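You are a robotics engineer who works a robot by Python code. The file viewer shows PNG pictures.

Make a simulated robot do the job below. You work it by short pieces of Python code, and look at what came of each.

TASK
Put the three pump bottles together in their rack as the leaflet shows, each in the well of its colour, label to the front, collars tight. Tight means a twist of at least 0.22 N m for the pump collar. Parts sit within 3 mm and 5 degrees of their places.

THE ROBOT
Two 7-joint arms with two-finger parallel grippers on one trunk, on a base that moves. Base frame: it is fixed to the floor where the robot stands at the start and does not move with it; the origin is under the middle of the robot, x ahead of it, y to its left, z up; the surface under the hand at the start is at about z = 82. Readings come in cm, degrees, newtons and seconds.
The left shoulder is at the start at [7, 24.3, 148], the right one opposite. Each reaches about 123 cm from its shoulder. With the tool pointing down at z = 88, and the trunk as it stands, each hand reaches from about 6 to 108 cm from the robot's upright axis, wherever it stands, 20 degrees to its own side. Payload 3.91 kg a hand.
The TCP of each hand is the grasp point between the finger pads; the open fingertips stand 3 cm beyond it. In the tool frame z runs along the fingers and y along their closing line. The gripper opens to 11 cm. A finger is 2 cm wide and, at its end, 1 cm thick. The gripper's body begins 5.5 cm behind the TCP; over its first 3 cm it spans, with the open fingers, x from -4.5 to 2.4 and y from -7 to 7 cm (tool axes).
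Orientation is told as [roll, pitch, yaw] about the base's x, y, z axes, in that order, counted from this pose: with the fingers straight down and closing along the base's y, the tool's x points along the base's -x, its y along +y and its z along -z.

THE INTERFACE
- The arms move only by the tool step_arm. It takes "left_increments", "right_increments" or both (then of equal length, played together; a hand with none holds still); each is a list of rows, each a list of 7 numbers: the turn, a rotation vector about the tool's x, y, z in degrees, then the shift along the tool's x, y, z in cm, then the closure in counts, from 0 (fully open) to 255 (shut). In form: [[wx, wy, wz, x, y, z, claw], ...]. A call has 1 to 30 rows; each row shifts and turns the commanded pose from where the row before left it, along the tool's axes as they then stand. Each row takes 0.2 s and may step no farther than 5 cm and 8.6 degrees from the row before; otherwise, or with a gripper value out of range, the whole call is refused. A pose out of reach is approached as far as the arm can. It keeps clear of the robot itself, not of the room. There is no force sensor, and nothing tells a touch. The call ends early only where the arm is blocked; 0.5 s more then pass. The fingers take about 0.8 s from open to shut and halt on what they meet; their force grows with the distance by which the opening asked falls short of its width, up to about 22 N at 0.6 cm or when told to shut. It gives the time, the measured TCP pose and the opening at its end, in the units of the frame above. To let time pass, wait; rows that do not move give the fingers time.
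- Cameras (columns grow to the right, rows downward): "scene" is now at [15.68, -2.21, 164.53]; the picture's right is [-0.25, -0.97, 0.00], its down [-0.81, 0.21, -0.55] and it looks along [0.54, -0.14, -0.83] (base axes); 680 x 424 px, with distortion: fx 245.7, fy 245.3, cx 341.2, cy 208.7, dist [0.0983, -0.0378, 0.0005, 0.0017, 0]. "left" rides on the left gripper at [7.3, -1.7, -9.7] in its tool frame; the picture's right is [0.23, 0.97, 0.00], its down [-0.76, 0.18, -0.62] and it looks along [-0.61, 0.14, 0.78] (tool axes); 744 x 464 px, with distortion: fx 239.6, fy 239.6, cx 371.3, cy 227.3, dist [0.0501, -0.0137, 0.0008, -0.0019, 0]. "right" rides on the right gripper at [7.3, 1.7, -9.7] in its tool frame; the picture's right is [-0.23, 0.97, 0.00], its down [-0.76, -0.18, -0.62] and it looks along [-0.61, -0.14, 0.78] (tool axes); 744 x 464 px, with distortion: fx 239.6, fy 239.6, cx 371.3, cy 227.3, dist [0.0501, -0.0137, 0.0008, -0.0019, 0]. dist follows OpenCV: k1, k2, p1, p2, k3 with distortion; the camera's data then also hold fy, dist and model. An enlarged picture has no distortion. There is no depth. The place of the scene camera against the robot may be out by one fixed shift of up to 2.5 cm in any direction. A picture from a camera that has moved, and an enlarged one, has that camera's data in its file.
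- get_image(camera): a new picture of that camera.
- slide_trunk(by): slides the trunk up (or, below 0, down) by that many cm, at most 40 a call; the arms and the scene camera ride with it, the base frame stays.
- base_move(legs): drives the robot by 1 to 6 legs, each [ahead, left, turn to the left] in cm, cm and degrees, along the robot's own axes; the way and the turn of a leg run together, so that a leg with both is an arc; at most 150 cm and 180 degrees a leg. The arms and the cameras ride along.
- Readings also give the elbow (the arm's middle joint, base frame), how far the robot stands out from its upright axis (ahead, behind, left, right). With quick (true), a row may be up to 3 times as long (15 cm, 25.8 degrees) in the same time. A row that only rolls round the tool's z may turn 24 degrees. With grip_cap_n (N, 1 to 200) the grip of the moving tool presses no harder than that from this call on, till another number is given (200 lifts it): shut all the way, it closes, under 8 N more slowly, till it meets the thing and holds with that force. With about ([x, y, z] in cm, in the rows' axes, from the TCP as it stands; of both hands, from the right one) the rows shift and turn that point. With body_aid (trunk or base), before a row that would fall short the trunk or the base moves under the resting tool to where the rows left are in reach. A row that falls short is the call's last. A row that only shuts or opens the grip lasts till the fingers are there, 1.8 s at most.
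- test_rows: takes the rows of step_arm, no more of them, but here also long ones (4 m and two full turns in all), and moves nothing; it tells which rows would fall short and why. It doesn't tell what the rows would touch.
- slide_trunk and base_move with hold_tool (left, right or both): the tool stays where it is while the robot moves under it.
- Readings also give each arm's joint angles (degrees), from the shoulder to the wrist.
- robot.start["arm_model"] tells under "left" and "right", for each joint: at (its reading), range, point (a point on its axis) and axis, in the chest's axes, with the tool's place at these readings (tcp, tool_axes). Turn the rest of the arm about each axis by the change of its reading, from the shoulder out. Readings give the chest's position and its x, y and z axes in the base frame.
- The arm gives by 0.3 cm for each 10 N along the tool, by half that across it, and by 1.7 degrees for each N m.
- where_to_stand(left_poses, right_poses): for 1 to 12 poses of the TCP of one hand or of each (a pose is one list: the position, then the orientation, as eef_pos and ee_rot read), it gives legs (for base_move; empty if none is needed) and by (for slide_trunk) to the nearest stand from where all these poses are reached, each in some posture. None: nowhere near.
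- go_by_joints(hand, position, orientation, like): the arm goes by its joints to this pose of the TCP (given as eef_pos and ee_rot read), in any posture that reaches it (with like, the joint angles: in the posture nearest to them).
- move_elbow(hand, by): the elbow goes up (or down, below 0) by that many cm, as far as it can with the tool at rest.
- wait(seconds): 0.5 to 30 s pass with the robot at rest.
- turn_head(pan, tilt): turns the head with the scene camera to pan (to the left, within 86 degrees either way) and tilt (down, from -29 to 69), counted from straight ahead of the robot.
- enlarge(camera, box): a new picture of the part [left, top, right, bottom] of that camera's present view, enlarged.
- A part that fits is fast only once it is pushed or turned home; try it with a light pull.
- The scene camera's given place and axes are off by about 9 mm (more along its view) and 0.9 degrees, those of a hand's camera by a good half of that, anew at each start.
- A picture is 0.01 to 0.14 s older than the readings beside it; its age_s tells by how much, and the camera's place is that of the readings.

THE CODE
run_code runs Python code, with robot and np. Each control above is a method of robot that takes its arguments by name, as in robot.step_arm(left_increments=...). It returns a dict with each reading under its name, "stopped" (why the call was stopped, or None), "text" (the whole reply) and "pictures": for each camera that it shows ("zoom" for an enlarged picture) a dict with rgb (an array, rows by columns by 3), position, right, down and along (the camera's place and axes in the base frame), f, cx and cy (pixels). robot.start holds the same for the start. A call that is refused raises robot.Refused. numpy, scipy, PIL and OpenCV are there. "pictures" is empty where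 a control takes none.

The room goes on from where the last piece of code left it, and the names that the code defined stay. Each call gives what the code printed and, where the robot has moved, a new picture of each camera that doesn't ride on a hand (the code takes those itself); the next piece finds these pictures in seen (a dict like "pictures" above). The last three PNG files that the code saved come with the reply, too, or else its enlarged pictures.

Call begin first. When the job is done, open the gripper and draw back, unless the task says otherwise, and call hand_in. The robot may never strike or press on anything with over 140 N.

Request:
begin()

```text
The code runs in /workdir/runs/start0.
t: 0.0
left_eef_pos: [89.21, 18.8, 110.42]
left_ee_rot: [-0.1, 0.0, 0.0]
left_finger_gap: 11.0
left_joint angles: [46.9, 21.6, -36.6, 82.8, 42.6, -110.3, 32.4]
left_elbow: [46.37, 42.15, 115.21]
right_eef_pos: [71.24, -49.87, 111.15]
right_ee_rot: [-0.2, -0.1, -0.1]
right_finger_gap: 11.0
right_joint angles: [42.8, -16.5, 49.5, 103.9, -46.1, -115.9, -59.7]
right_elbow: [44.45, -11.14, 110.91]
trunk travel left (down, up): [-92.5, 1.5]
robot x, y, heading: [-0.02, 0.03, 0.1]
stands out: [95.6, 27.0, 51.9, 56.9]
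chest position: [1.57, -0.0, 147.98]
chest axes: [[0.9999, 0.0, -0.0104], [0.0, 1.0, -0.0007], [0.0104, 0.0007, 0.9999]]
head pan, tilt: [-14.5, 55.7]
at 0 s; pictures: scene
```

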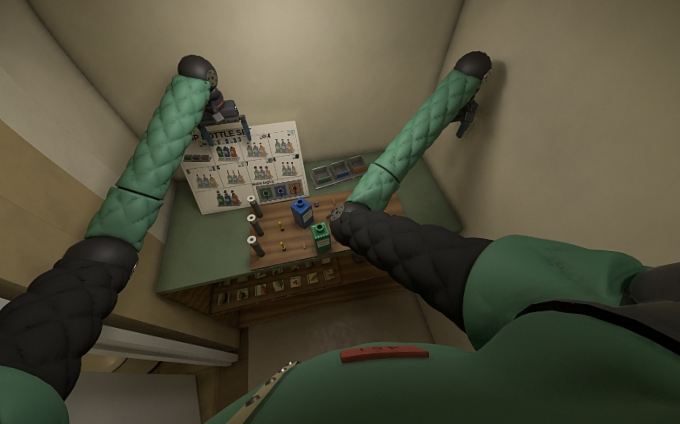

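```python
from PIL import Image
import json
def save(p,name):
    Image.fromarray(p['rgb']).save(name)
print(robot.start.keys())
print({k:v for k,v in robot.start['pictures']['scene'].items() if k!='rgb'})
print(robot.start['arm_model'])
r=robot.enlarge(camera='scene',box=[175,110,315,220]); save(r['pictures']['zoom'],'a.png')
print(r['pictures']['zoom']['rgb'].shape)
r=robot.enlarge(camera='scene',box=[235,150,415,275]); save(r['pictures']['zoom'],'b.png')
r=robot.get_image(camera='left'); save(r['pictures']['left'],'c.png')
```

```text
dict_keys(['stopped', 'text', 't', 'left_eef_pos', 'left_ee_rot', 'left_finger_gap', 'left_joint angles', 'left_elbow', 'right_eef_pos', 'right_ee_rot', 'right_finger_gap', 'right_joint angles', 'right_elbow', 'trunk travel left (down, up)', 'robot x, y, heading', 'stands out', 'chest position', 'chest axes', 'head pan, tilt', 'pictures', 'arm_model'])
{'position': array([ 15.68,  -2.21, 164.53]), 'right': array([-0.2503, -0.9682,  0.0033]), 'down': array([-0.8061,  0.2065, -0.5546]), 'along': array([ 0.5363, -0.1415, -0.8321]), 'f': 245.7, 'cx': 341.2, 'cy': 208.7, 'fy': 245.3, 'dist': array([ 0.0983, -0.0378,  0.0005,  0.0017,  0.    ]), 'model': 'radial', 'age_s': 0.042}
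{'left': {'at': [46.9, 21.64, -36.57, 82.84, 42.62, -110.28, 32.45], 'range': [[-66.0, 170.0], [-23.0, 147.0], [-147.0, 147.0], [2.0, 144.0], [-164.0, 164.0], [-115.0, 115.0], [-172.0, 172.0]], 'point': [[5.46, 15.49, 0.15], [5.46, 24.15, 0.15], [16.58, 30.14, -10.03], [45.14, 42.06, -32.15], [59.87, 35.63, -28.89], [86.5, 18.53, -16.61], [86.61, 18.54, -22.11]], 'axis': [[0.0, -1.0, -0.0007], [0.6756, -0.0005, 0.7373], [-0.6853, -0.3692, 0.6277], [-0.1841, -0.7461, -0.6398], [-0.7845, 0.5037, -0.3617], [-0.5364, -0.8439, -0.0118], [-0.02, -0.0012, 0.9998]], 'slides': [False, False, False, False, False, False, False], 'tcp': [86.88, 18.55, -35.61], 'tool_axes': [[-0.9998, 0.0001, -0.02], [0.0, 1.0, 0.0012], [0.02, 0.0012, -0.9998]]}, 'right': {'at': [42.8, -16.51, 49.46, 103.85, -46.12, -115.89, -59.69], 'range': [[-66.0, 170.0], [-23.0, 147.0], [-147.0, 147.0], [2.0, 144.0], [-164.0, 164.0], [-115.0, 115.0], [-172.0, 172.0]], 'point': [[5.46, -15.69, 0.12], [5.46, -24.35, 0.12], [16.15, -19.73, -11.18], [43.39, -11.67, -36.47], [53.42, -23.68, -31.58], [68.52, -50.01, -16.39], [68.64, -50.02, -21.88]], 'axis': [[0.0, -1.0, -0.0007], [-0.7266, 0.0005, -0.687], [0.6587, 0.2846, -0.6965], [-0.4253, -0.6227, -0.6567], [0.4449, -0.7758, 0.4475], [-0.8629, -0.5051, -0.0177], [0.0215, -0.0016, -0.9998]], 'slides': [False, False, False, False, False, False, False], 'tcp': [68.93, -50.05, -35.38], 'tool_axes': [[-0.9998, -0.0004, -0.0215], [-0.0003, 1.0, -0.0016], [0.0215, -0.0016, -0.9998]]}}
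(423, 680, 3)
at 0 s; pictures: a.png, b.png, c.png
```

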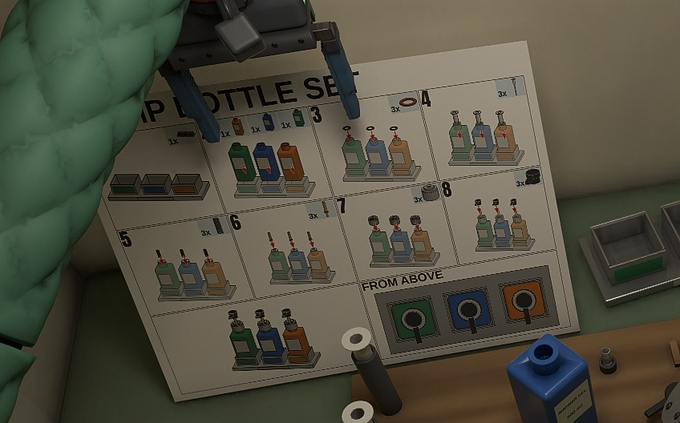

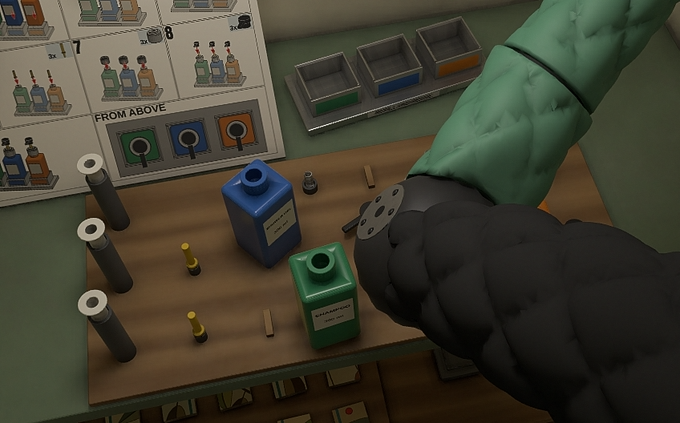

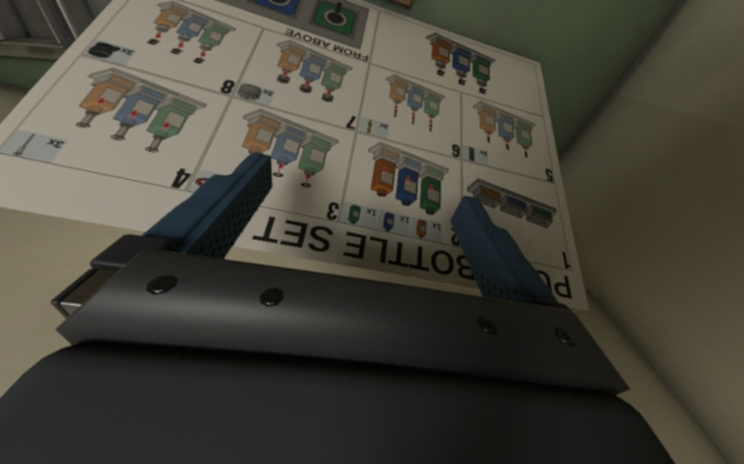

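```python
def zoom(cam,box,name,rot=False):
    r=robot.enlarge(camera=cam,box=box); p=r['pictures']['zoom']
    im=p['rgb']
    if rot: im=im[::-1,::-1]
    Image.fromarray(np.ascontiguousarray(im)).save(name)
    return p
p=zoom('left',[340,100,580,250],'a.png',True)
print({k:v for k,v in p.items() if k!='rgb'},p['rgb'].shape)
zoom('left',[0,60,360,230],'b.png',True)
zoom('left',[70,0,370,130],'c.png',True)
```

```text
{'position': array([ 81.83,  16.96, 120.23]), 'right': array([-2.281e-01,  9.737e-01, -9.000e-04]), 'down': array([0.7615, 0.1791, 0.6228]), 'along': array([ 0.6067,  0.1414, -0.7823]), 'f': 745.4, 'cx': 103.6, 'cy': 391.1, 'age_s': 0.019} (462, 744, 3)
at 0 s; pictures: a.png, b.png, c.png
```

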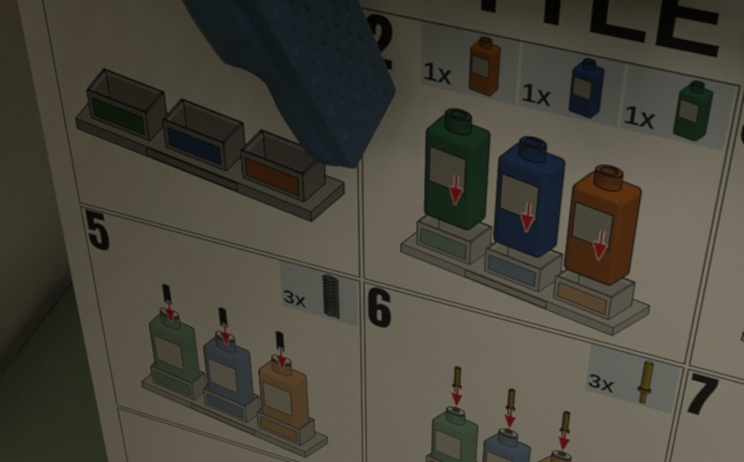

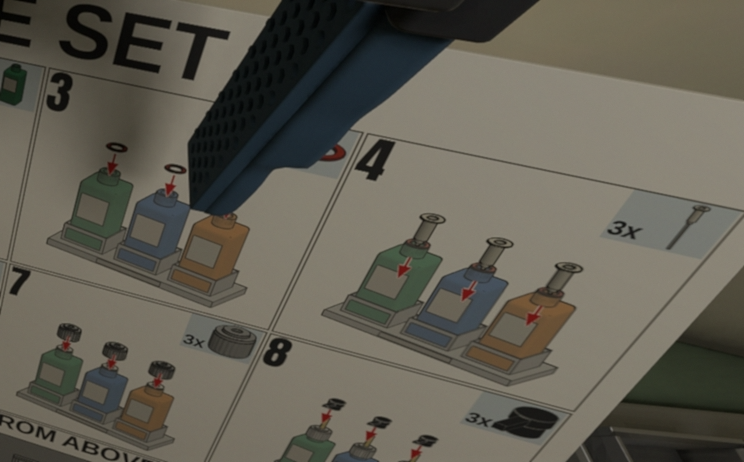

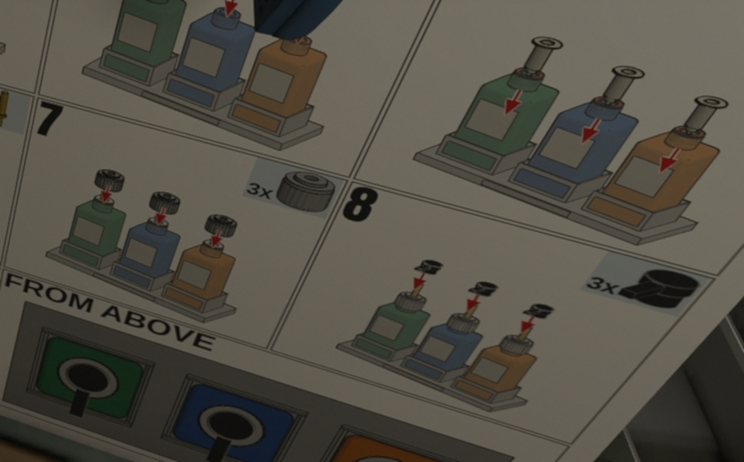

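```python
zoom('scene',[235,115,305,160],'a.png')
zoom('scene',[190,150,260,215],'b.png')
zoom('scene',[240,140,310,205],'c.png')
```

```text
at 0 s; pictures: a.png, b.png, c.png
```

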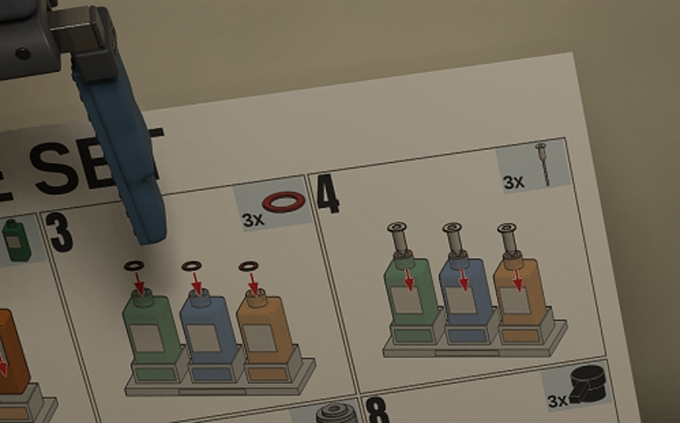

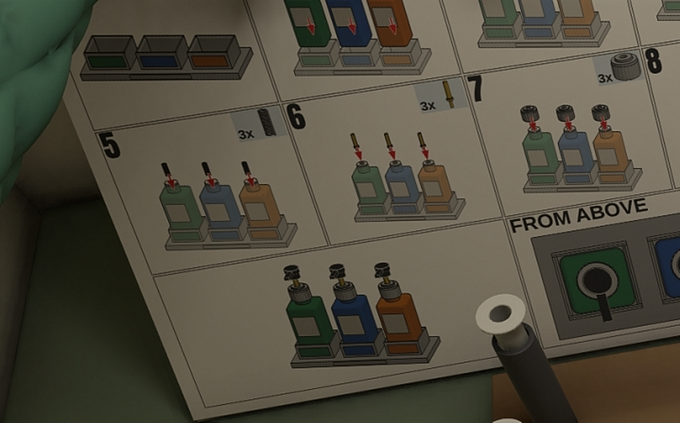

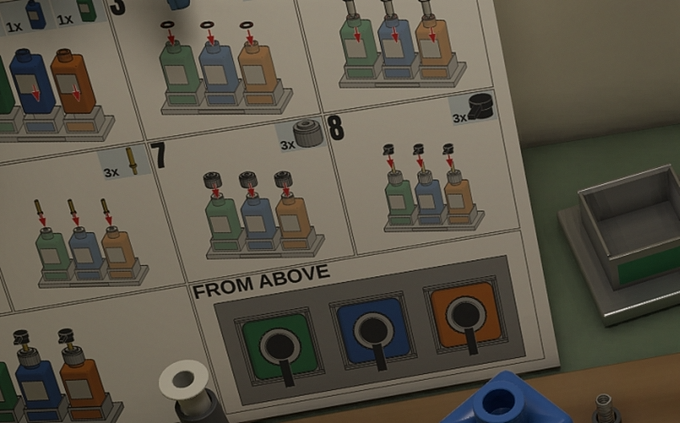

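```python
r=robot.move_elbow(hand='right',by=25)
print(r['text'])
r=robot.get_image(camera='right'); save(r['pictures']['right'],'a.png')
```

```text
t: 0.5
left_eef_pos: [89.23, 18.82, 110.44]
left_ee_rot: [-0.1, 0.1, 0.0]
left_finger_gap: 11.0
left_joint angles: [46.9, 21.6, -36.5, 82.8, 42.7, -110.3, 32.4]
left_elbow: [46.22, 41.99, 115.01]
right_eef_pos: [71.24, -49.86, 111.13]
right_ee_rot: [-0.2, -0.1, -0.1]
right_finger_gap: 11.0
right_joint angles: [42.8, -16.5, 49.4, 103.8, -46.2, -115.9, -59.7]
right_elbow: [44.45, -11.14, 110.91]
right hand out of reach, approached as far as the arm can: row 1
trunk travel left (down, up): [-92.5, 1.5]
robot x, y, heading: [-0.02, 0.03, 0.1]
stands out: [95.7, 27.0, 51.9, 56.9]
chest position: [1.57, -0.0, 147.98]
chest axes: [[0.9999, 0.0, -0.0104], [0.0, 1.0, -0.0007], [0.0104, 0.0007, 0.9999]]
head pan, tilt: [-14.5, 55.7]
at 0 s; pictures: scene, a.png
```

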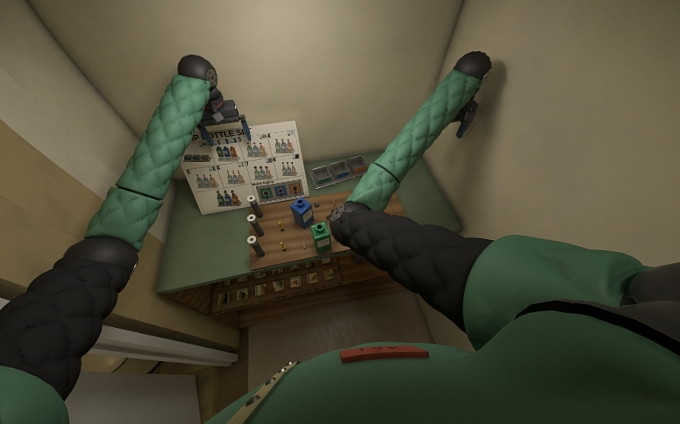

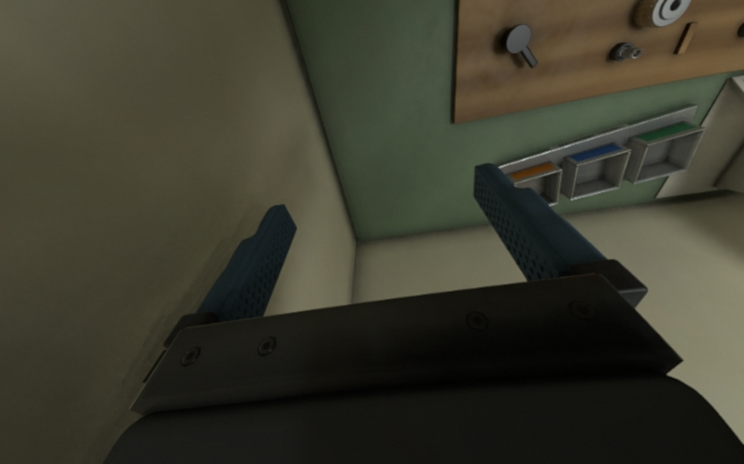

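```python
lib = r'''
import numpy as np, cv2
from PIL import Image, ImageDraw
from scipy.spatial.transform import Rotation as Rot
np.set_printoptions(precision=2,suppress=True,linewidth=160)
R0=np.array([[-1,0,0],[0,1,0],[0,0,-1.]])
def rpy2R(rpy): return Rot.from_euler('xyz',rpy,degrees=True).as_matrix()@R0
def R2rpy(R): return Rot.from_matrix(R@R0.T).as_euler('xyz',degrees=True)
def ray(p,u,v):
    if 'dist' in p and p['dist'] is not None:
        K=np.array([[p['f'],0,p['cx']],[0,p.get('fy',p['f']),p['cy']],[0,0,1.]])
        x,y=cv2.undistortPointsIter(np.array([[[u,v]]],float),K,np.array(p['dist'],float),None,None,(3,100,1e-9))[0,0]
    else:
        x=(u-p['cx'])/p['f']; y=(v-p['cy'])/p['f']
    d=np.array(p['right'])*x+np.array(p['down'])*y+np.array(p['along'])
    return np.array(p['position'],float),d/np.linalg.norm(d)
def onz(p,u,v,z):
    o,d=ray(p,u,v); return o+d*(z-o[2])/d[2]
def proj(p,P):
    P=np.atleast_2d(np.array(P,float))-np.array(p['position'])
    c=np.stack([P@p['right'],P@p['down'],P@p['along']],1)
    x=c[:,0]/c[:,2]; y=c[:,1]/c[:,2]
    if 'dist' in p and p['dist'] is not None:
        k1,k2,p1,p2,k3=p['dist']; r2=x*x+y*y; s=1+k1*r2+k2*r2**2+k3*r2**3
        x,y=x*s+2*p1*x*y+p2*(r2+2*x*x), y*s+p1*(r2+2*y*y)+2*p2*x*y
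    return np.stack([x*p['f']+p['cx'],y*p.get('fy',p['f'])+p['cy']],1)
def tri(obs):
    A=np.zeros((3,3));b=np.zeros(3);rs=[]
    for p,u,v in obs:
        o,d=ray(p,u,v);M=np.eye(3)-np.outer(d,d);A+=M;b+=M@o;rs.append((o,M))
    X=np.linalg.solve(A,b)
    return X,np.array([np.linalg.norm(M@(X-o)) for o,M in rs])
'''
open('lib1.py','w').write(lib); exec(lib)
S=seen['scene']
for n,(u,v) in dict(tabFL=(157,292),tabBL=(177,181),tabBR=(425,160),tabFR=(463,233),boardFL=(250,271),boardBL=(253,207),rackL=(313,193),green=(323,251),blue=(304,227),pump3=(262,255)).items():
    print(n,onz(S,u,v,82))
pr=r['pictures']['right']
for n,(u,v) in dict(corner=(357,240),board=(453,123),head=(518,45),wall=(280,0)).items(): print(n,onz(pr,u,v,82))
```

```text
tabFL [52.64 48.35 82.  ]
tabBL [99.62 47.19 82.  ]
tabBR [ 85.36 -60.12  82.  ]
tabFR [ 47.16 -57.29  82.  ]
boardFL [51.9 20.2 82. ]
boardBL [78.45 17.82 82.  ]
rackL [79.52 -6.72 82.  ]
green [52.71 -5.27 82.  ]
blue [64.24 -0.3  82.  ]
pump3 [56.72 15.92 82.  ]
corner [ 97. -59.  82.]
board [ 77.19 -38.3   82.  ]
head [ 69.61 -30.2   82.  ]
wall [ 58.93 -57.78  82.  ]
at 0 s; pictures: none, as the robot has not moved
```

```python
r=robot.turn_head(pan=60,tilt=45); pL=robot.get_image(camera='scene')['pictures']['scene']; save(pL,'a.png')
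r=robot.turn_head(pan=-60,tilt=45); pR=robot.get_image(camera='scene')['pictures']['scene']; save(pR,'b.png')
r=robot.turn_head(pan=-5,tilt=52)
print(r['text'])
```

```text
t: 6.4
left_eef_pos: [89.23, 18.81, 110.44]
left_ee_rot: [-0.1, 0.1, 0.0]
left_finger_gap: 11.0
left_joint angles: [46.9, 21.6, -36.5, 82.8, 42.7, -110.3, 32.4]
left_elbow: [46.22, 41.99, 115.01]
right_eef_pos: [71.24, -49.87, 111.13]
right_ee_rot: [-0.2, -0.1, -0.1]
right_finger_gap: 11.0
right_joint angles: [42.8, -16.5, 49.4, 103.8, -46.2, -115.9, -59.7]
right_elbow: [44.45, -11.14, 110.91]
trunk travel left (down, up): [-92.5, 1.5]
robot x, y, heading: [-0.02, 0.03, 0.1]
stands out: [95.7, 27.0, 51.9, 56.9]
chest position: [1.57, -0.0, 147.98]
chest axes: [[0.9999, 0.0, -0.0104], [0.0, 1.0, -0.0007], [0.0104, 0.0007, 0.9999]]
head pan, tilt: [-5.0, 52.0]
at 6 s; pictures: scene, a.png, b.png
```

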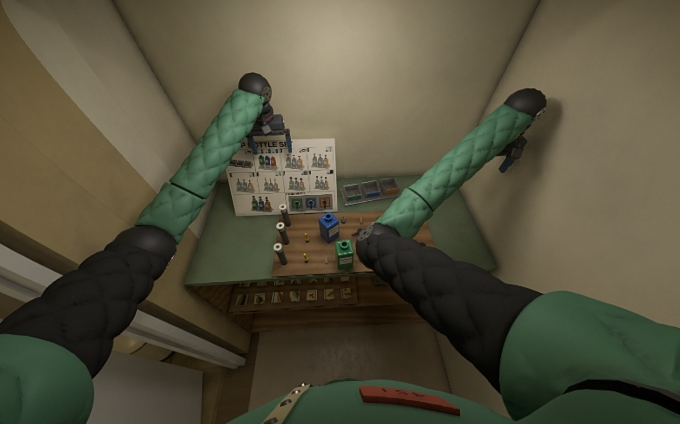

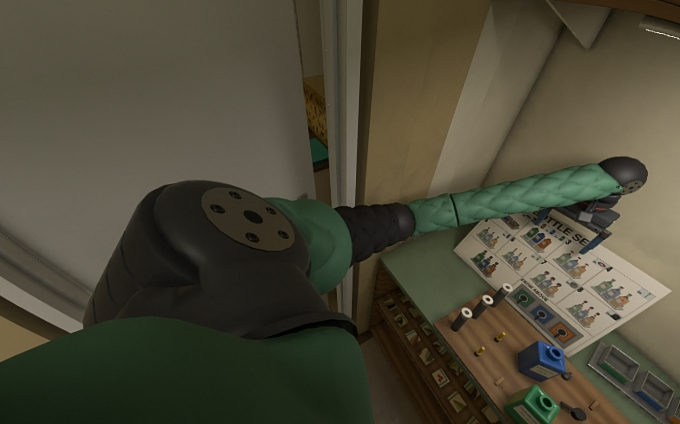

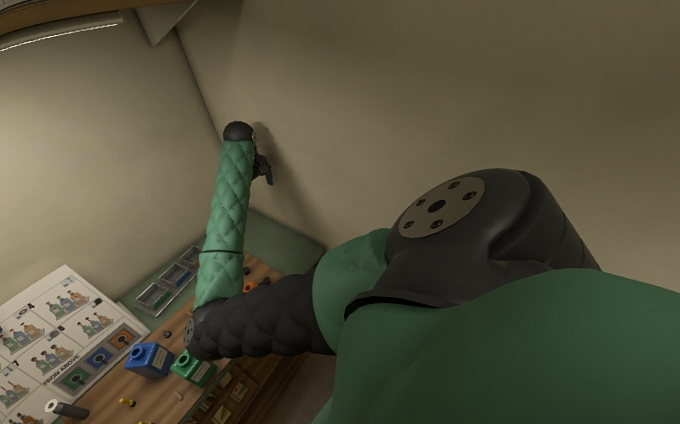

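```python
lib2 = r'''
AM=robot.start['arm_model']
def fk(hand,q,st=None):
    st=st or ST
    m=AM[hand]; T=np.eye(4); pts=[]
    for i in range(7):
        a=np.array(m['axis'][i]);a/=np.linalg.norm(a);p=np.array(m['point'][i])
        pts.append(T[:3,:3]@p+T[:3,3])
        R=Rot.from_rotvec(a*np.radians(q[i]-m['at'][i])).as_matrix()
        Ti=np.eye(4);Ti[:3,:3]=R;Ti[:3,3]=p-R@p;T=T@Ti
    C=np.array(st['chest axes']).T;c=np.array(st['chest position'])
    tcp=C@(T[:3,:3]@np.array(m['tcp'])+T[:3,3])+c
    R=C@T[:3,:3]@np.array(m['tool_axes']).T
    return tcp,R,np.array([C@p+c for p in pts])
from scipy.optimize import least_squares
def ik(hand,pos,R,q0,w=0.01,st=None):
    rg=np.array(AM[hand]['range'])
    def f(q):
        t,Rq,_=fk(hand,q,st)
        return np.r_[t-pos,np.degrees(Rot.from_matrix(Rq@R.T).as_rotvec())*0.5,w*(q-q0)]
    q0=np.array(q0,float)
    s=least_squares(f,np.clip(q0,rg[:,0]+.01,rg[:,1]-.01),bounds=(rg[:,0],rg[:,1]))
    return s.x,np.linalg.norm(s.fun[:6])
def pose(hand,st=None):
    st=st or ST
    return np.array(st[hand+'_eef_pos'],float),rpy2R(st[hand+'_ee_rot'])
def upd(r):
    global ST
    ST=r; return r
def brief(hand,r=None):
    r=r or ST
    print(hand,'t',r['t'],'pos',r[hand+'_eef_pos'],'rot',r[hand+'_ee_rot'],'gap',r[hand+'_finger_gap'],'elb',r[hand+'_elbow'],'q',r[hand+'_joint angles'],'STOP:'+str(r['stopped']) if r['stopped'] else '')
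    for l in r['text'].split('\n'):
        if 'reach' in l or 'block' in l or 'short' in l: print('  !!',l)
def rows_between(p0,Ra,p1,Rb,grip,step=2.5,astep=6.0,nmin=1):
    rv=Rot.from_matrix(Ra.T@Rb).as_rotvec()
    n=int(max(nmin,np.ceil(np.linalg.norm(p1-p0)/step-1e-9),np.ceil(np.degrees(np.linalg.norm(rv))/astep-1e-9)))
    rows=[];R=Ra.copy();dR=Rot.from_rotvec(rv/n).as_matrix()
    for i in range(n):
        d=R.T@((p1-p0)/n)
        rows.append([float(x) for x in np.r_[np.degrees(rv/n),d,grip]])
        R=R@dR
    return rows
'''
open('lib2.py','w').write(lib2); exec(lib2)
ST=r
for h in ['left','right']:
    t,R,pts=fk(h,ST[h+'_joint angles']); print(t,R2rpy(R)); print(pts); brief(h)
p0,Ra=pose('right')
rows=rows_between(p0,Ra,np.array([68,-25,108.]),rpy2R([0,0,0]),0)
t=robot.test_rows(right_increments=rows); print(t)
```

```text
[ 88.08  18.5  111.48] [-0.09 -0.49 -0.04]
[[  7.03  15.49 148.06]
 [  7.03  24.15 148.06]
 [ 18.05  30.12 137.75]
 [ 46.38  42.01 115.33]
 [ 61.15  35.59 118.45]
 [ 87.92  18.53 130.48]
 [ 87.96  18.53 124.98]]
left t 6.4 pos [89.23, 18.81, 110.44] rot [-0.1, 0.1, 0.0] gap 11.0 elb [46.22, 41.99, 115.01] q [46.9, 21.6, -36.5, 82.8, 42.7, -110.3, 32.4] 
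[ 70.15 -50.06 111.93] [-0.18 -0.55  0.06]
[[  7.03 -15.69 148.05]
 [  7.03 -24.35 148.06]
 [ 17.6  -19.74 136.65]
 [ 44.58 -11.7  111.07]
 [ 54.67 -23.69 115.87]
 [ 69.97 -49.99 130.93]
 [ 70.02 -50.01 125.43]]
right t 6.4 pos [71.24, -49.87, 111.13] rot [-0.2, -0.1, -0.1] gap 11.0 elb [44.45, -11.14, 110.91] q [42.8, -16.5, 49.4, 103.8, -46.2, -115.9, -59.7] 
{'stopped': None, 'text': "right hand would fall short: row 1, 2, 3, 4, 5, 6, 7, 8, 9, 10, 11 (row 1: the arm would meet the robot's body; short by 2.0 cm and 0.0 degrees; another posture of the arm reaches the last pose; with body_aid the robot looks for a place from which the rows are in reach)", 'right hand would fall short': "row 1, 2, 3, 4, 5, 6, 7, 8, 9, 10, 11 (row 1: the arm would meet the robot's body; short by 2.0 cm and 0.0 degrees; another posture of the arm reaches the last pose; with body_aid the robot looks for a place from which the rows are in reach)", 'pictures': {}}
at 6 s; pictures: scene
```

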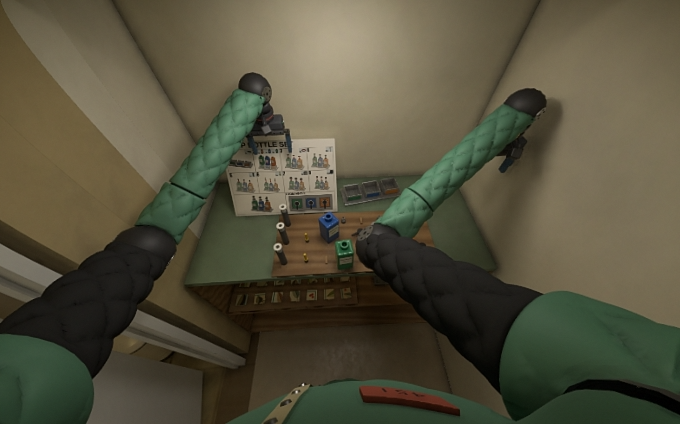

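```python
def tst(hand,way,g=0):
    p,R=pose(hand); rows=[]
    for (pp,rr) in way:
        pp=np.array(pp,float);RR=rpy2R(rr)
        rows+=rows_between(p,R,pp,RR,g,step=4.9,astep=8.5);p,R=pp,RR
    t=robot.test_rows(**{hand+'_increments':rows[:30]}); print(way,len(rows),'->',t['text'])
tst('right',[([71,-49.8,105],[0,0,0])])
tst('right',[([71,-49.8,111],[0,-20,0])])
tst('right',[([71,-49.8,111],[0,-20,0]),([71,-25,111],[0,-20,0])])
tst('right',[([71,-49.8,104],[0,0,0]),([71,-25,104],[0,0,0])])
tst('left',[([70,18,110.4],[0,0,0])])
tst('left',[([70,0,110.4],[0,0,0])])
tst('left',[([70,-20,110.4],[0,0,0])])
def postures(hand,pos,rpy,n=40):
    rg=np.array(AM[hand]['range']);out=[]
    rs=np.random.RandomState(0)
    for i in range(n):
        q0=rg[:,0]+rs.rand(7)*(rg[:,1]-rg[:,0])
        q,e=ik(hand,np.array(pos,float),rpy2R(rpy),q0,w=0.001)
        if e<0.2: out.append((fk(hand,q)[2][3],q))
    out.sort(key=lambda a:a[0][1])
    for e,q in out: print(e,q)
postures('right',[70,-20,105],[0,0,0])
```

```text
[([71, -49.8, 105], [0, 0, 0])] 2 -> every row is in reach
[([71, -49.8, 111], [0, -20, 0])] 3 -> right hand would fall short: row 1, 2, 3 (row 1: the arm would meet the robot's body; short by 0.0 cm and 3.0 degrees; another posture of the arm reaches the last pose; with body_aid the robot looks for a place from which the rows are in reach)
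[([71, -49.8, 111], [0, -20, 0]), ([71, -25, 111], [0, -20, 0])] 9 -> right hand would fall short: row 1, 2, 3, 4, 5, 6, 7, 8, 9 (row 1: the arm would meet the robot's body; short by 0.0 cm and 3.0 degrees; another posture of the arm reaches the last pose; with body_aid the robot looks for a place from which the rows are in reach)
[([71, -49.8, 104], [0, 0, 0]), ([71, -25, 104], [0, 0, 0])] 8 -> right hand would fall short: row 3, 4, 5, 6, 7, 8 (row 3: the arm would meet the robot's body; short by 0.8 cm and 0.0 degrees; another posture of the arm reaches the last pose; with body_aid the robot looks for a place from which the rows are in reach)
[([70, 18, 110.4], [0, 0, 0])] 4 -> every row is in reach
[([70, 0, 110.4], [0, 0, 0])] 6 -> every row is in reach
[([70, -20, 110.4], [0, 0, 0])] 9 -> every row is in reach
[ 43.5  -61.49 132.95] [ 67.27  47.18 -87.67 107.51  70.82 -81.07  61.52]
[ 42.94 -61.42 131.5 ] [ 64.72  47.06 -84.39 107.51  69.68 -82.83  60.88]
[ 45.19 -61.34 137.39] [  75.1    46.93  -97.75  107.51 -105.74   75.59 -116.72]
[ 46.13 -60.99 139.92] [  79.48   46.36 -103.42  107.51 -103.81   72.41 -115.85]
[ 46.56 -60.77 141.09] [  81.47   46.   -106.01  107.51 -102.92   70.92 -115.48]
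[ 41.01 -60.7  126.57] [  56.16   45.89  -73.29  107.52 -114.4    88.8  -121.58]
[ 40.5  -60.4  125.29] [ 54.01  45.4  -70.47 107.51  64.48 -90.35  57.7 ]
[ 38.2  -58.38 119.62] [  44.96   42.26  -58.3   107.52 -120.9    97.21 -125.98]
[ 34.72 -53.21 111.48] [  33.66   34.84  -41.83  107.52   49.3  -107.28   46.61]
[ 33.75 -51.2  109.28] [  30.97   32.13  -37.48  107.52   45.94 -110.08   43.91]
[ 52.83 -51.07 159.26] [ 107.34   31.97 -142.76  107.51  -86.65   44.79 -112.93]
[ 32.96 -49.37 107.56] [  28.95   29.73  -34.04  107.52   42.97 -112.31   41.48]
[ 53.52 -48.77 161.48] [ 109.8    28.97 -147.    107.51   96.31  -40.85   66.58]
[ 53.52 -48.77 161.48] [ 109.8    28.96 -147.    107.51   96.31  -40.85   66.58]
[ 53.52 -48.76 161.48] [ 109.8    28.96 -147.    107.51  -83.67   40.84 -113.43]
[ 32.   -46.82 105.52] [  26.66   26.49  -29.86  107.52   38.9  -115.     38.09]
[ 32.   -46.82 105.52] [  26.66   26.49  -29.86  107.52   38.9  -115.     38.09]
[ 32.   -46.82 105.52] [  26.66   26.49  -29.86  107.52   38.9  -115.     38.09]
[ 32.01 -46.81 105.52] [  26.66   26.49  -29.86  107.52 -141.1   115.   -141.91]
at 6 s; pictures: scene
```

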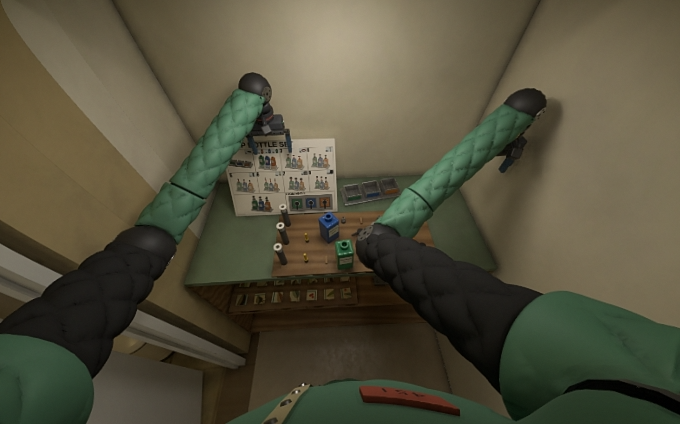

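```python
lib3 = r'''
GRIP={'left':0,'right':0}
def send(hand,rows,**kw):
    r=None
    for i in range(0,len(rows),30):
        r=upd(robot.step_arm(**{hand+'_increments':rows[i:i+30]},**kw))
        if r['stopped'] or 'out of reach' in r['text']:
            print('   >>>',r['stopped'],[l for l in r['text'].split('\n') if 'reach' in l or 'block' in l]); break
    return r
def go(hand,pos=None,rpy=None,R=None,step=2.5,astep=6.0,test=True,quiet=False,**kw):
    p0,Ra=pose(hand)
    p1=p0 if pos is None else np.array(pos,float)
    Rb=R if R is not None else (Ra if rpy is None else rpy2R(rpy))
    rows=rows_between(p0,Ra,p1,Rb,GRIP[hand],step,astep)
    if test:
        tr=rows_between(p0,Ra,p1,Rb,GRIP[hand],4.9,8.5)[:30]
        t=robot.test_rows(**{hand+'_increments':tr})
        if 'every row' not in t['text']:
            raise RuntimeError(t['text'])
    r=send(hand,rows,**kw)
    if not quiet: brief(hand)
    return r
def pic(cam,name=None,rot=False):
    p=robot.get_image(camera=cam)['pictures'][cam]
    p['st']={k:v for k,v in ST.items() if k not in('pictures','text')}; p['cam']=cam
    if name: Image.fromarray(np.ascontiguousarray(p['rgb'][::-1,::-1] if rot else p['rgb'])).save(name)
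    return p
def zoom(cam,box,name=None,rot=False):
    p=robot.enlarge(camera=cam,box=[int(round(b)) for b in box])['pictures']['zoom']
    p['st']={k:v for k,v in ST.items() if k not in('pictures','text')}; p['cam']=cam
    if name: Image.fromarray(np.ascontiguousarray(p['rgb'][::-1,::-1] if rot else p['rgb'])).save(name)
    return p
'''
open('lib3.py','w').write(lib3); exec(lib3)
go('left',[76,14,110.4],[0,0,0])
go('left',[58,12,110.4],[0,0,0])
L1=pic('left','a.png')
```

```text
>>> stopped in row 3 (left hand): the arm was blocked; the commanded pose is now the measured one ['stopped in row 3 (left hand): the arm was blocked; the commanded pose is now the measured one']
left t 7.2 pos [86.84, 17.89, 110.41] rot [-0.1, 0.1, 0.0] gap 11.0 elb [45.54, 44.03, 115.63] q [46.7, 23.9, -39.7, 86.6, 46.1, -109.8, 36.5] STOP:stopped in row 3 (left hand): the arm was blocked; the commanded pose is now the measured one
  !! stopped in row 3 (left hand): the arm was blocked; the commanded pose is now the measured one
   >>> stopped in row 2 (left hand): the arm was blocked; the commanded pose is now the measured one ['stopped in row 2 (left hand): the arm was blocked; the commanded pose is now the measured one']
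left t 8.0 pos [86.61, 17.47, 110.44] rot [-0.1, 0.1, 0.0] gap 11.0 elb [45.8, 43.96, 115.37] q [46.7, 24.0, -40.1, 87.1, 46.3, -109.8, 37.0] STOP:stopped in row 2 (left hand): the arm was blocked; the commanded pose is now the measured one
  !! stopped in row 2 (left hand): the arm was blocked; the commanded pose is now the measured one
at 8 s; pictures: scene, a.png
```

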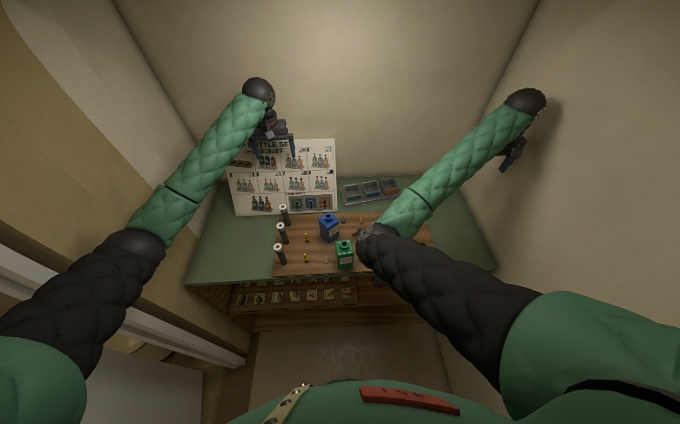

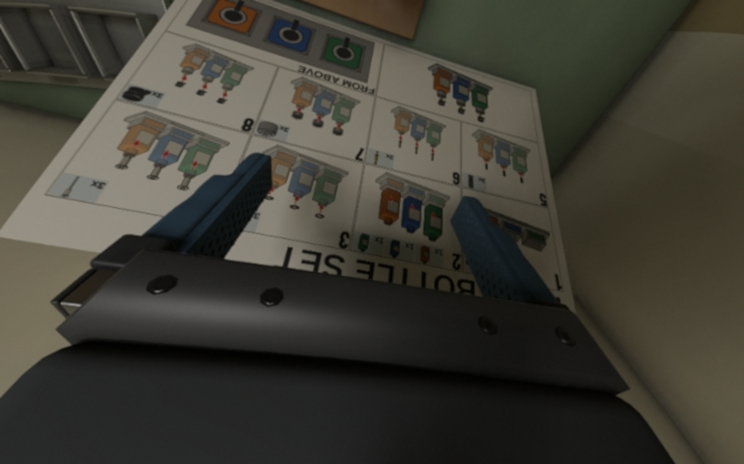

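```python
print(ST['text'])
def jac(hand,q):
    t0,Rr,_=fk(hand,q);J=np.zeros((6,7))
    for i in range(7):
        d=np.array(q,float);d[i]+=0.01
        t,R,_=fk(hand,d);J[:3,i]=(t-t0)/0.01;J[3:,i]=np.degrees(Rot.from_matrix(R@Rr.T).as_rotvec())/0.01
    return J
q=np.array([46.9,21.6,-36.5,82.8,42.7,-110.3,32.4])
for k in range(10):
    q=q+np.linalg.pinv(jac('left',q))@np.r_[np.array([86.84-89.23,17.89-18.81,0])/10,0,0,0]
print(q,fk('left',q)[2][3])
def swivel(hand,q):
    _,_,P=fk(hand,q);S_,E,W=P[1],P[3],P[5]
    n=(W-S_)/np.linalg.norm(W-S_);d=np.array([0,0,-1.]);d-=n*(d@n);d/=np.linalg.norm(d);s=np.cross(d,n)
    e=E-S_;return np.degrees(np.arctan2(e@s,e@d))
print(swivel('left',[46.9,21.6,-36.5,82.8,42.7,-110.3,32.4]),swivel('left',[46.7,23.9,-39.7,86.6,46.1,-109.8,36.5]),swivel('left',q))
print(swivel('right',ST['right_joint angles']))
```

```text
t: 8.0
left_eef_pos: [86.61, 17.47, 110.44]
left_ee_rot: [-0.1, 0.1, 0.0]
left_finger_gap: 11.0
left_joint angles: [46.7, 24.0, -40.1, 87.1, 46.3, -109.8, 37.0]
left_elbow: [45.8, 43.96, 115.37]
right_eef_pos: [71.31, -49.84, 111.03]
right_ee_rot: [-0.2, -0.1, -0.1]
right_finger_gap: 11.0
right_joint angles: [42.8, -16.5, 49.4, 103.8, -46.2, -115.9, -59.6]
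right_elbow: [44.62, -11.42, 111.13]
left joints allow a turn about the tool's z of: [220.0, -140.0]
trunk travel left (down, up): [-92.5, 1.5]
robot x, y, heading: [-0.02, 0.03, 0.1]
stands out: [93.1, 27.0, 54.0, 56.9]
chest position: [1.53, -0.05, 147.93]
chest axes: [[0.9999, 0.0002, -0.0101], [-0.0002, 1.0, -0.0003], [0.0101, 0.0003, 0.9999]]
head pan, tilt: [-5.0, 52.0]
stopped in row 2 (left hand): the arm was blocked; the commanded pose is now the measured one
[  45.06   22.06  -36.31   86.82   42.88 -111.67   34.56] [ 45.17  42.4  114.17]
-40.66379915111235 -44.092159839031915 -40.45342749483841
-42.238792167730445
at 8 s; pictures: none, as the robot has not moved
```

```python
lib3b = r'''
class Stop(Exception): pass
def send(hand,rows,soft=False,**kw):
    r=None
    for i in range(0,len(rows),30):
        r=upd(robot.step_arm(**{hand+'_increments':rows[i:i+30]},**kw))
        if r['stopped'] or 'out of reach' in r['text']:
            msg=str(r['stopped'])+' '+str([l for l in r['text'].split('\n') if 'out of reach' in l])
            brief(hand)
            if soft: print('   >>>',msg); break
            raise Stop(msg)
    return r
'''
open('lib3b.py','w').write(lib3b); exec(lib3b)
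upd(robot.move_elbow(hand='left',by=-4)); brief('left'); print(ST['stands out'],swivel('left',ST['left_joint angles']))
S=seen['scene']
for uv in [(258,335),(250,380),(245,366),(202,372),(200,420),(431,335),(447,395),(440,365)]: print(uv,onz(S,*uv,0))
for uv in [(185,284),(213,190),(496,269),(450,178)]: print(uv,onz(S,*uv,82))
```

```text
left t 8.9 pos [86.5, 17.34, 110.4] rot [-0.1, 0.1, 0.0] gap 11.0 elb [44.13, 38.77, 111.2] q [41.8, 17.3, -29.0, 87.2, 35.1, -115.5, 29.8] 
[93.2, 27.0, 47.8, 56.9] -32.03503103953182
(258, 335) [52.4  45.55  0.  ]
(250, 380) [31.26 46.91  0.  ]
(245, 366) [37.82 50.59  0.  ]
(202, 372) [37.61 73.14 -0.  ]
(200, 420) [17.73 68.89 -0.  ]
(431, 335) [ 43.65 -56.79   0.  ]
(447, 395) [ 16.32 -55.92   0.  ]
(440, 365) [ 29.04 -56.87   0.  ]
(185, 284) [52.71 48.5  82.  ]
(213, 190) [95.17 49.08 82.  ]
(496, 269) [ 48.84 -57.78  82.  ]
(450, 178) [ 93.32 -58.04  82.  ]
at 9 s; pictures: scene
```

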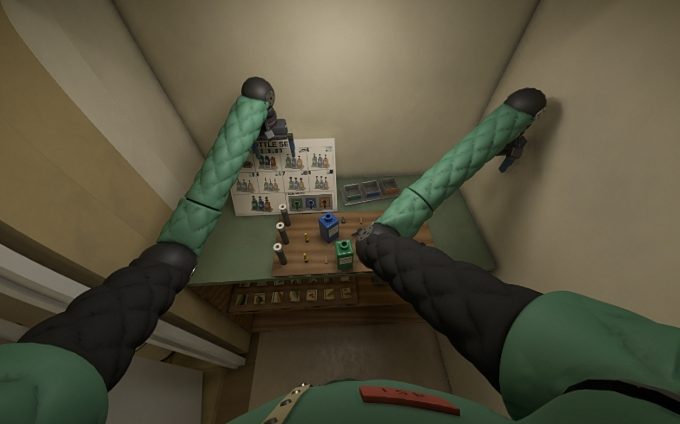

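```python
for y in [14,10,5,0]:
    go('left',[86,y,110],[0,0,0]); print('   sw',swivel('left',ST['left_joint angles']),ST['stands out'])
    if ST['left_elbow'][1]>40.5: break
```

```text
left t 10.4 pos [85.99, 14.21, 110.19] rot [-0.1, 0.0, 0.0] gap 11.0 elb [45.24, 39.82, 112.88] q [44.0, 18.9, -35.6, 87.6, 40.0, -113.1, 35.7] 
   sw -37.53704224228913 [92.5, 27.0, 49.3, 56.9]
left t 11.2 pos [86.1, 9.99, 109.79] rot [0.0, 0.0, 0.0] gap 11.0 elb [47.19, 39.72, 115.11] q [47.7, 19.2, -43.3, 86.1, 45.0, -109.7, 41.4] 
   sw -43.36373551264531 [92.6, 27.0, 49.4, 56.9]
left t 12.2 pos [85.76, 4.91, 109.99] rot [-0.1, 0.0, 0.0] gap 11.0 elb [49.51, 38.8, 117.82] q [52.3, 18.7, -51.4, 84.8, 50.2, -106.3, 47.6] 
   sw -49.43516401507599 [92.2, 27.0, 48.7, 56.9]
left t 13.7 pos [86.0, -0.1, 109.92] rot [-0.1, 0.0, 0.0] gap 11.0 elb [50.84, 35.09, 117.66] q [53.1, 14.5, -52.4, 82.1, 48.8, -106.2, 49.1] 
   sw -48.06123674823385 [92.4, 27.0, 44.6, 57.0]
at 14 s; pictures: scene
```

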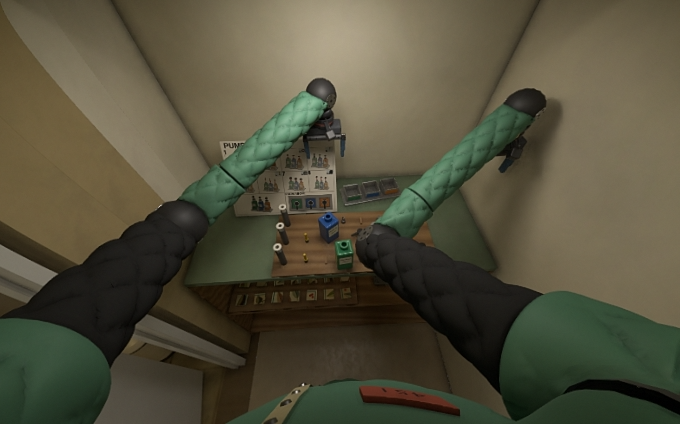

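```python
lib4=r'''
def jac(hand,q):
    t0,Rr,P=fk(hand,q);J=np.zeros((6,7))
    for i in range(7):
        d=np.array(q,float);d[i]+=0.01
        t,R,_=fk(hand,d);J[:3,i]=(t-t0)/0.01;J[3:,i]=np.degrees(Rot.from_matrix(R@Rr.T).as_rotvec())/0.01
    return J
def swivel(hand,q):
    _,_,P=fk(hand,q);S_,E,W=P[1],P[3],P[5]
    n=(W-S_)/np.linalg.norm(W-S_);d=np.array([0,0,-1.]);d-=n*(d@n);d/=np.linalg.norm(d);s=np.cross(d,n)
    e=E-S_;return np.degrees(np.arctan2(e@s,e@d))
def ik_sw(hand,pos,R,sw,q0):
    def f(q):
        t,Rq,_=fk(hand,q)
        return np.r_[t-pos,np.degrees(Rot.from_matrix(Rq@R.T).as_rotvec())*0.5,0.3*(swivel(hand,q)-sw)]
    s=least_squares(f,np.array(q0,float),method='lm')
    return s.x
'''
open('lib4.py','w').write(lib4); exec(lib4)
for pos in [(71,-49.8,104),(71,-49.8,97),(64,-49.8,97),(64,-49.8,92),(64,-42,97)]:
    q=ST['right_joint angles']; print(pos)
    for sw in [-42,-30,-15,0,15,30]:
        q=ik_sw('right',np.array(pos,float),R0,sw,q); print('   ',sw,fk('right',q)[2][3],q)
```

```text
(71, -49.8, 104)
    -42 [ 41.96 -11.62 108.7 ] [  39.06  -16.6    50.71   98.88  -41.93 -109.79  -55.71]
    -30 [ 38.2  -16.86 104.43] [  32.59  -10.49   40.99   98.88  -31.35 -115.43  -47.51]
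    -15 [ 33.74 -24.68 100.96] [  26.2    -1.57   30.05   98.88  -16.35 -120.22  -35.31]
    0 [ 29.8  -33.42  99.77] [  21.56    8.36   20.05   98.88   -0.   -121.9   -21.67]
    15 [ 26.67 -42.48 100.96] [  18.59   18.92   10.49   98.88   16.34 -120.22   -8.04]
    30 [ 24.55 -51.24 104.43] [  17.42   29.82    0.71   98.89   31.34 -115.43    4.16]
(71, -49.8, 97)
    -42 [ 39.8  -11.75 106.84] [  36.04  -16.52   52.24   94.65  -38.67 -103.88  -53.35]
    -30 [ 35.86 -16.66 102.87] [  29.64  -10.76   42.23   94.65  -28.64 -108.95  -45.43]
    -15 [ 31.29 -24.09  99.65] [  23.29   -2.24   30.87   94.65  -14.79 -113.19  -34.06]
    0 [ 27.41 -32.47  98.55] [  18.71    7.31   20.44   94.65   -0.   -114.66  -21.67]
    15 [ 24.48 -41.23  99.65] [  15.82   17.53   10.43   94.66   14.78 -113.19   -9.29]
    30 [ 22.7  -49.77 102.87] [  14.75   28.08    0.22   94.66   28.63 -108.95    2.08]
(64, -49.8, 97)
    -42 [ 36.54  -9.36 105.21] [  32.19  -19.2    54.02  103.61  -38.21 -105.81  -58.52]
    -30 [ 31.92 -14.42 101.  ] [  25.05  -13.26   44.15  103.61  -28.49 -111.18  -49.92]
    -15 [ 26.54 -22.18  97.59] [  17.9    -4.4    33.2   103.61  -14.81 -115.7   -37.57]
    0 [ 21.94 -31.03  96.42] [  12.53    5.58   23.41  103.62   -0.   -117.28  -24.05]
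    15 [ 18.43 -40.36  97.59] [   8.81   16.31   14.28  103.62   14.8  -115.7   -10.53]
    30 [ 16.25 -49.55 101.  ] [   6.74   27.48    5.21  103.62   28.48 -111.18    1.83]
(64, -49.8, 92)
    -42 [ 35.06  -9.53 104.17] [  30.27  -19.06   55.14   99.95  -35.92 -101.3   -56.82]
    -30 [ 30.35 -14.34 100.22] [  23.21  -13.38   45.04   99.95  -26.6  -106.24  -48.45]
    -15 [ 24.95 -21.79  97.02] [  16.13   -4.84   33.74   99.95  -13.73 -110.36  -36.7 ]
    0 [ 20.42 -30.35  95.92] [  10.84    4.85   23.57   99.95   -0.01 -111.78  -24.05]
    15 [ 17.07 -39.44  97.02] [   7.23   15.3    14.03   99.95   13.72 -110.36  -11.4 ]
    30 [ 15.15 -48.44 100.22] [   5.33   26.2     4.53   99.95   26.59 -106.24    0.35]
(64, -42, 97)
    -42 [ 32.7   -4.62 104.65] [  27.78  -24.22   47.42  107.19  -37.92 -106.47  -52.74]
    -30 [ 28.53 -10.33 100.37] [  21.08  -17.35   37.43  107.19  -28.35 -111.95  -43.88]
    -15 [ 23.92 -18.89  96.9 ] [  14.8    -7.5    26.55  107.19  -14.77 -116.56  -31.14]
    0 [ 20.29 -28.47  95.71] [  10.51    3.29   16.87  107.19   -0.01 -118.17  -17.19]
    15 [ 17.88 -38.43  96.9 ] [   8.01   14.63    7.74  107.19   14.76 -116.56   -3.24]
    30 [ 16.85 -48.1  100.37] [   7.34   26.21   -1.54  107.19   28.34 -111.95    9.5 ]
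at 14 s; pictures: none, as the robot has not moved
```

```python
go('right',[71.2,-49.8,104],[0,0,0])
upd(robot.move_elbow(hand='right',by=-3)); brief('right')
go('right',[70,-48,97],[0,0,0]); print(swivel('right',ST['right_joint angles']))
R1=pic('right','a.png')
```

```text
right t 15.5 pos [71.19, -49.54, 104.06] rot [-0.2, -0.1, -0.1] gap 11.0 elb [40.01, -12.98, 106.45] q [35.8, -14.6, 46.3, 101.1, -37.7, -113.3, -53.3] 
right t 16.4 pos [71.23, -49.49, 104.06] rot [-0.1, -0.1, -0.1] gap 11.0 elb [38.63, -15.41, 104.86] q [33.2, -12.0, 42.3, 101.1, -33.2, -115.6, -49.7] 
right t 17.4 pos [69.82, -47.97, 97.11] rot [-0.1, 0.0, -0.1] gap 11.0 elb [34.63, -14.13, 102.23] q [28.2, -13.3, 42.2, 99.3, -29.7, -110.0, -46.7] 
-31.206965884909497
at 17 s; pictures: scene, a.png
```

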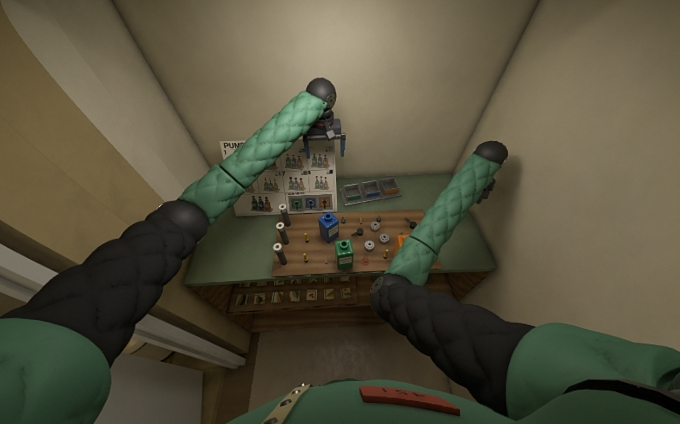

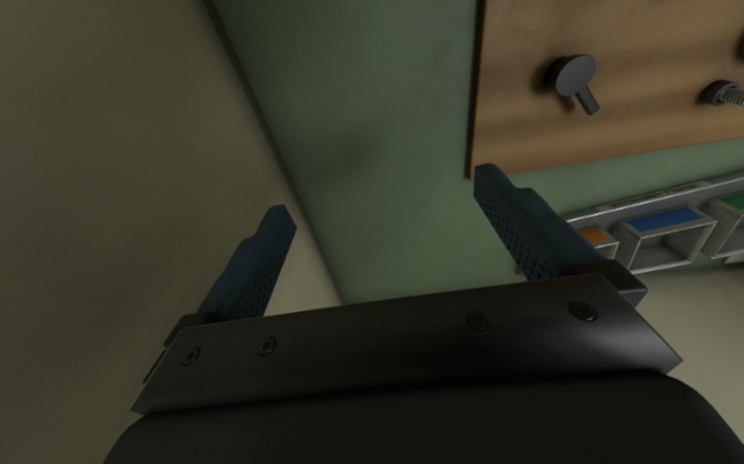

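```python
Z1=zoom('scene',[265,195,378,280],'a.png')
Z2=zoom('scene',[335,200,448,275],'b.png')
Z3=zoom('scene',[320,160,433,231],'c.png')
```

```text
at 17 s; pictures: a.png, b.png, c.png
```

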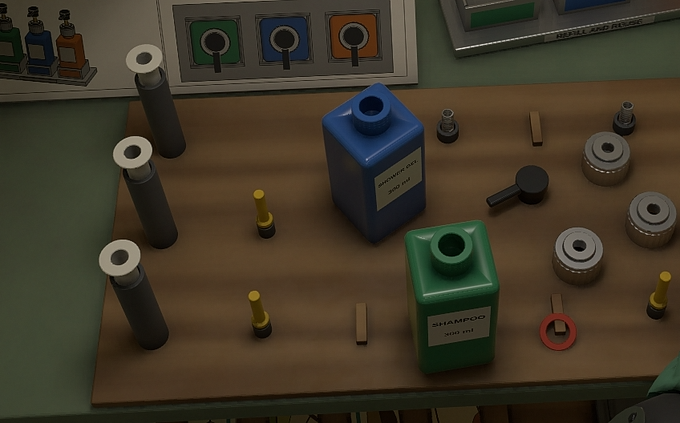

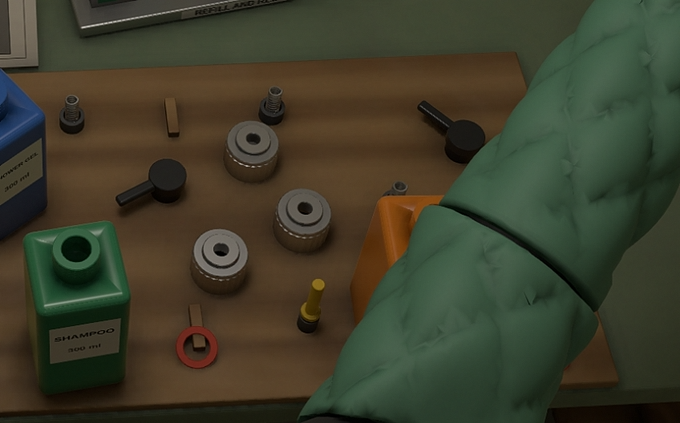

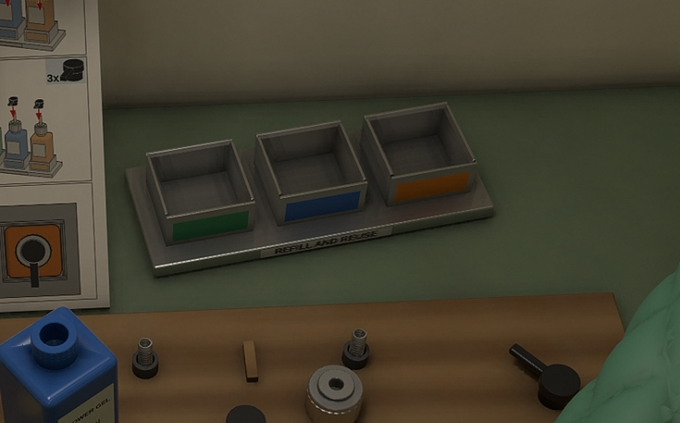

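```python
go('right',[68,-47,93],[0,0,0]); print(swivel('right',ST['right_joint angles']))
upd(robot.move_elbow(hand='right',by=-6)); brief('right'); print(swivel('right',ST['right_joint angles']),ST['stands out'])
```

```text
right t 18.3 pos [67.99, -47.1, 93.12] rot [0.2, 0.2, 0.5] gap 11.0 elb [29.7, -16.51, 99.55] q [22.0, -10.7, 37.6, 99.0, -22.4, -109.2, -41.5] 
-24.709720823400705
right t 19.4 pos [67.99, -47.14, 93.09] rot [0.1, 0.3, 0.5] gap 11.0 elb [24.15, -27.11, 96.6] q [14.7, 1.6, 23.5, 99.0, -4.6, -112.9, -25.5] 
  !! right hand out of reach, approached as far as the arm can: row 1
-5.16610981236338 [92.4, 27.0, 44.4, 54.2]
at 19 s; pictures: scene
```

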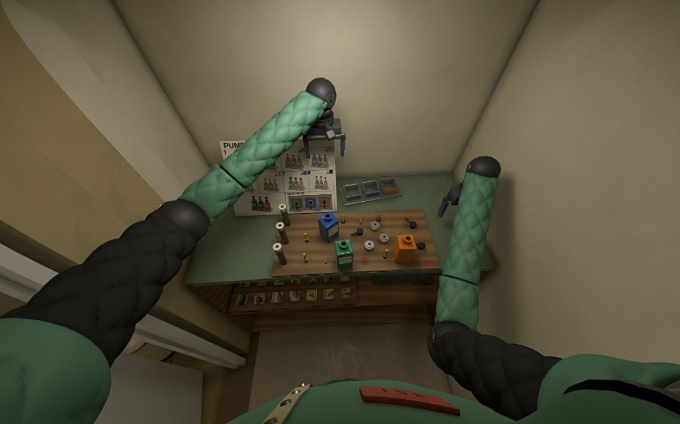

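```python
Z1=zoom('scene',[265,195,378,280],'a.png')
Z2=zoom('scene',[340,205,453,276],'b.png')
for n,uv in dict(a=(362,323),b=(535,128)).items(): print(onz(Z1,*uv,83))
```

```text
[56.34  0.91 83.  ]
[ 72.28 -13.91  83.  ]
at 19 s; pictures: a.png, b.png
```

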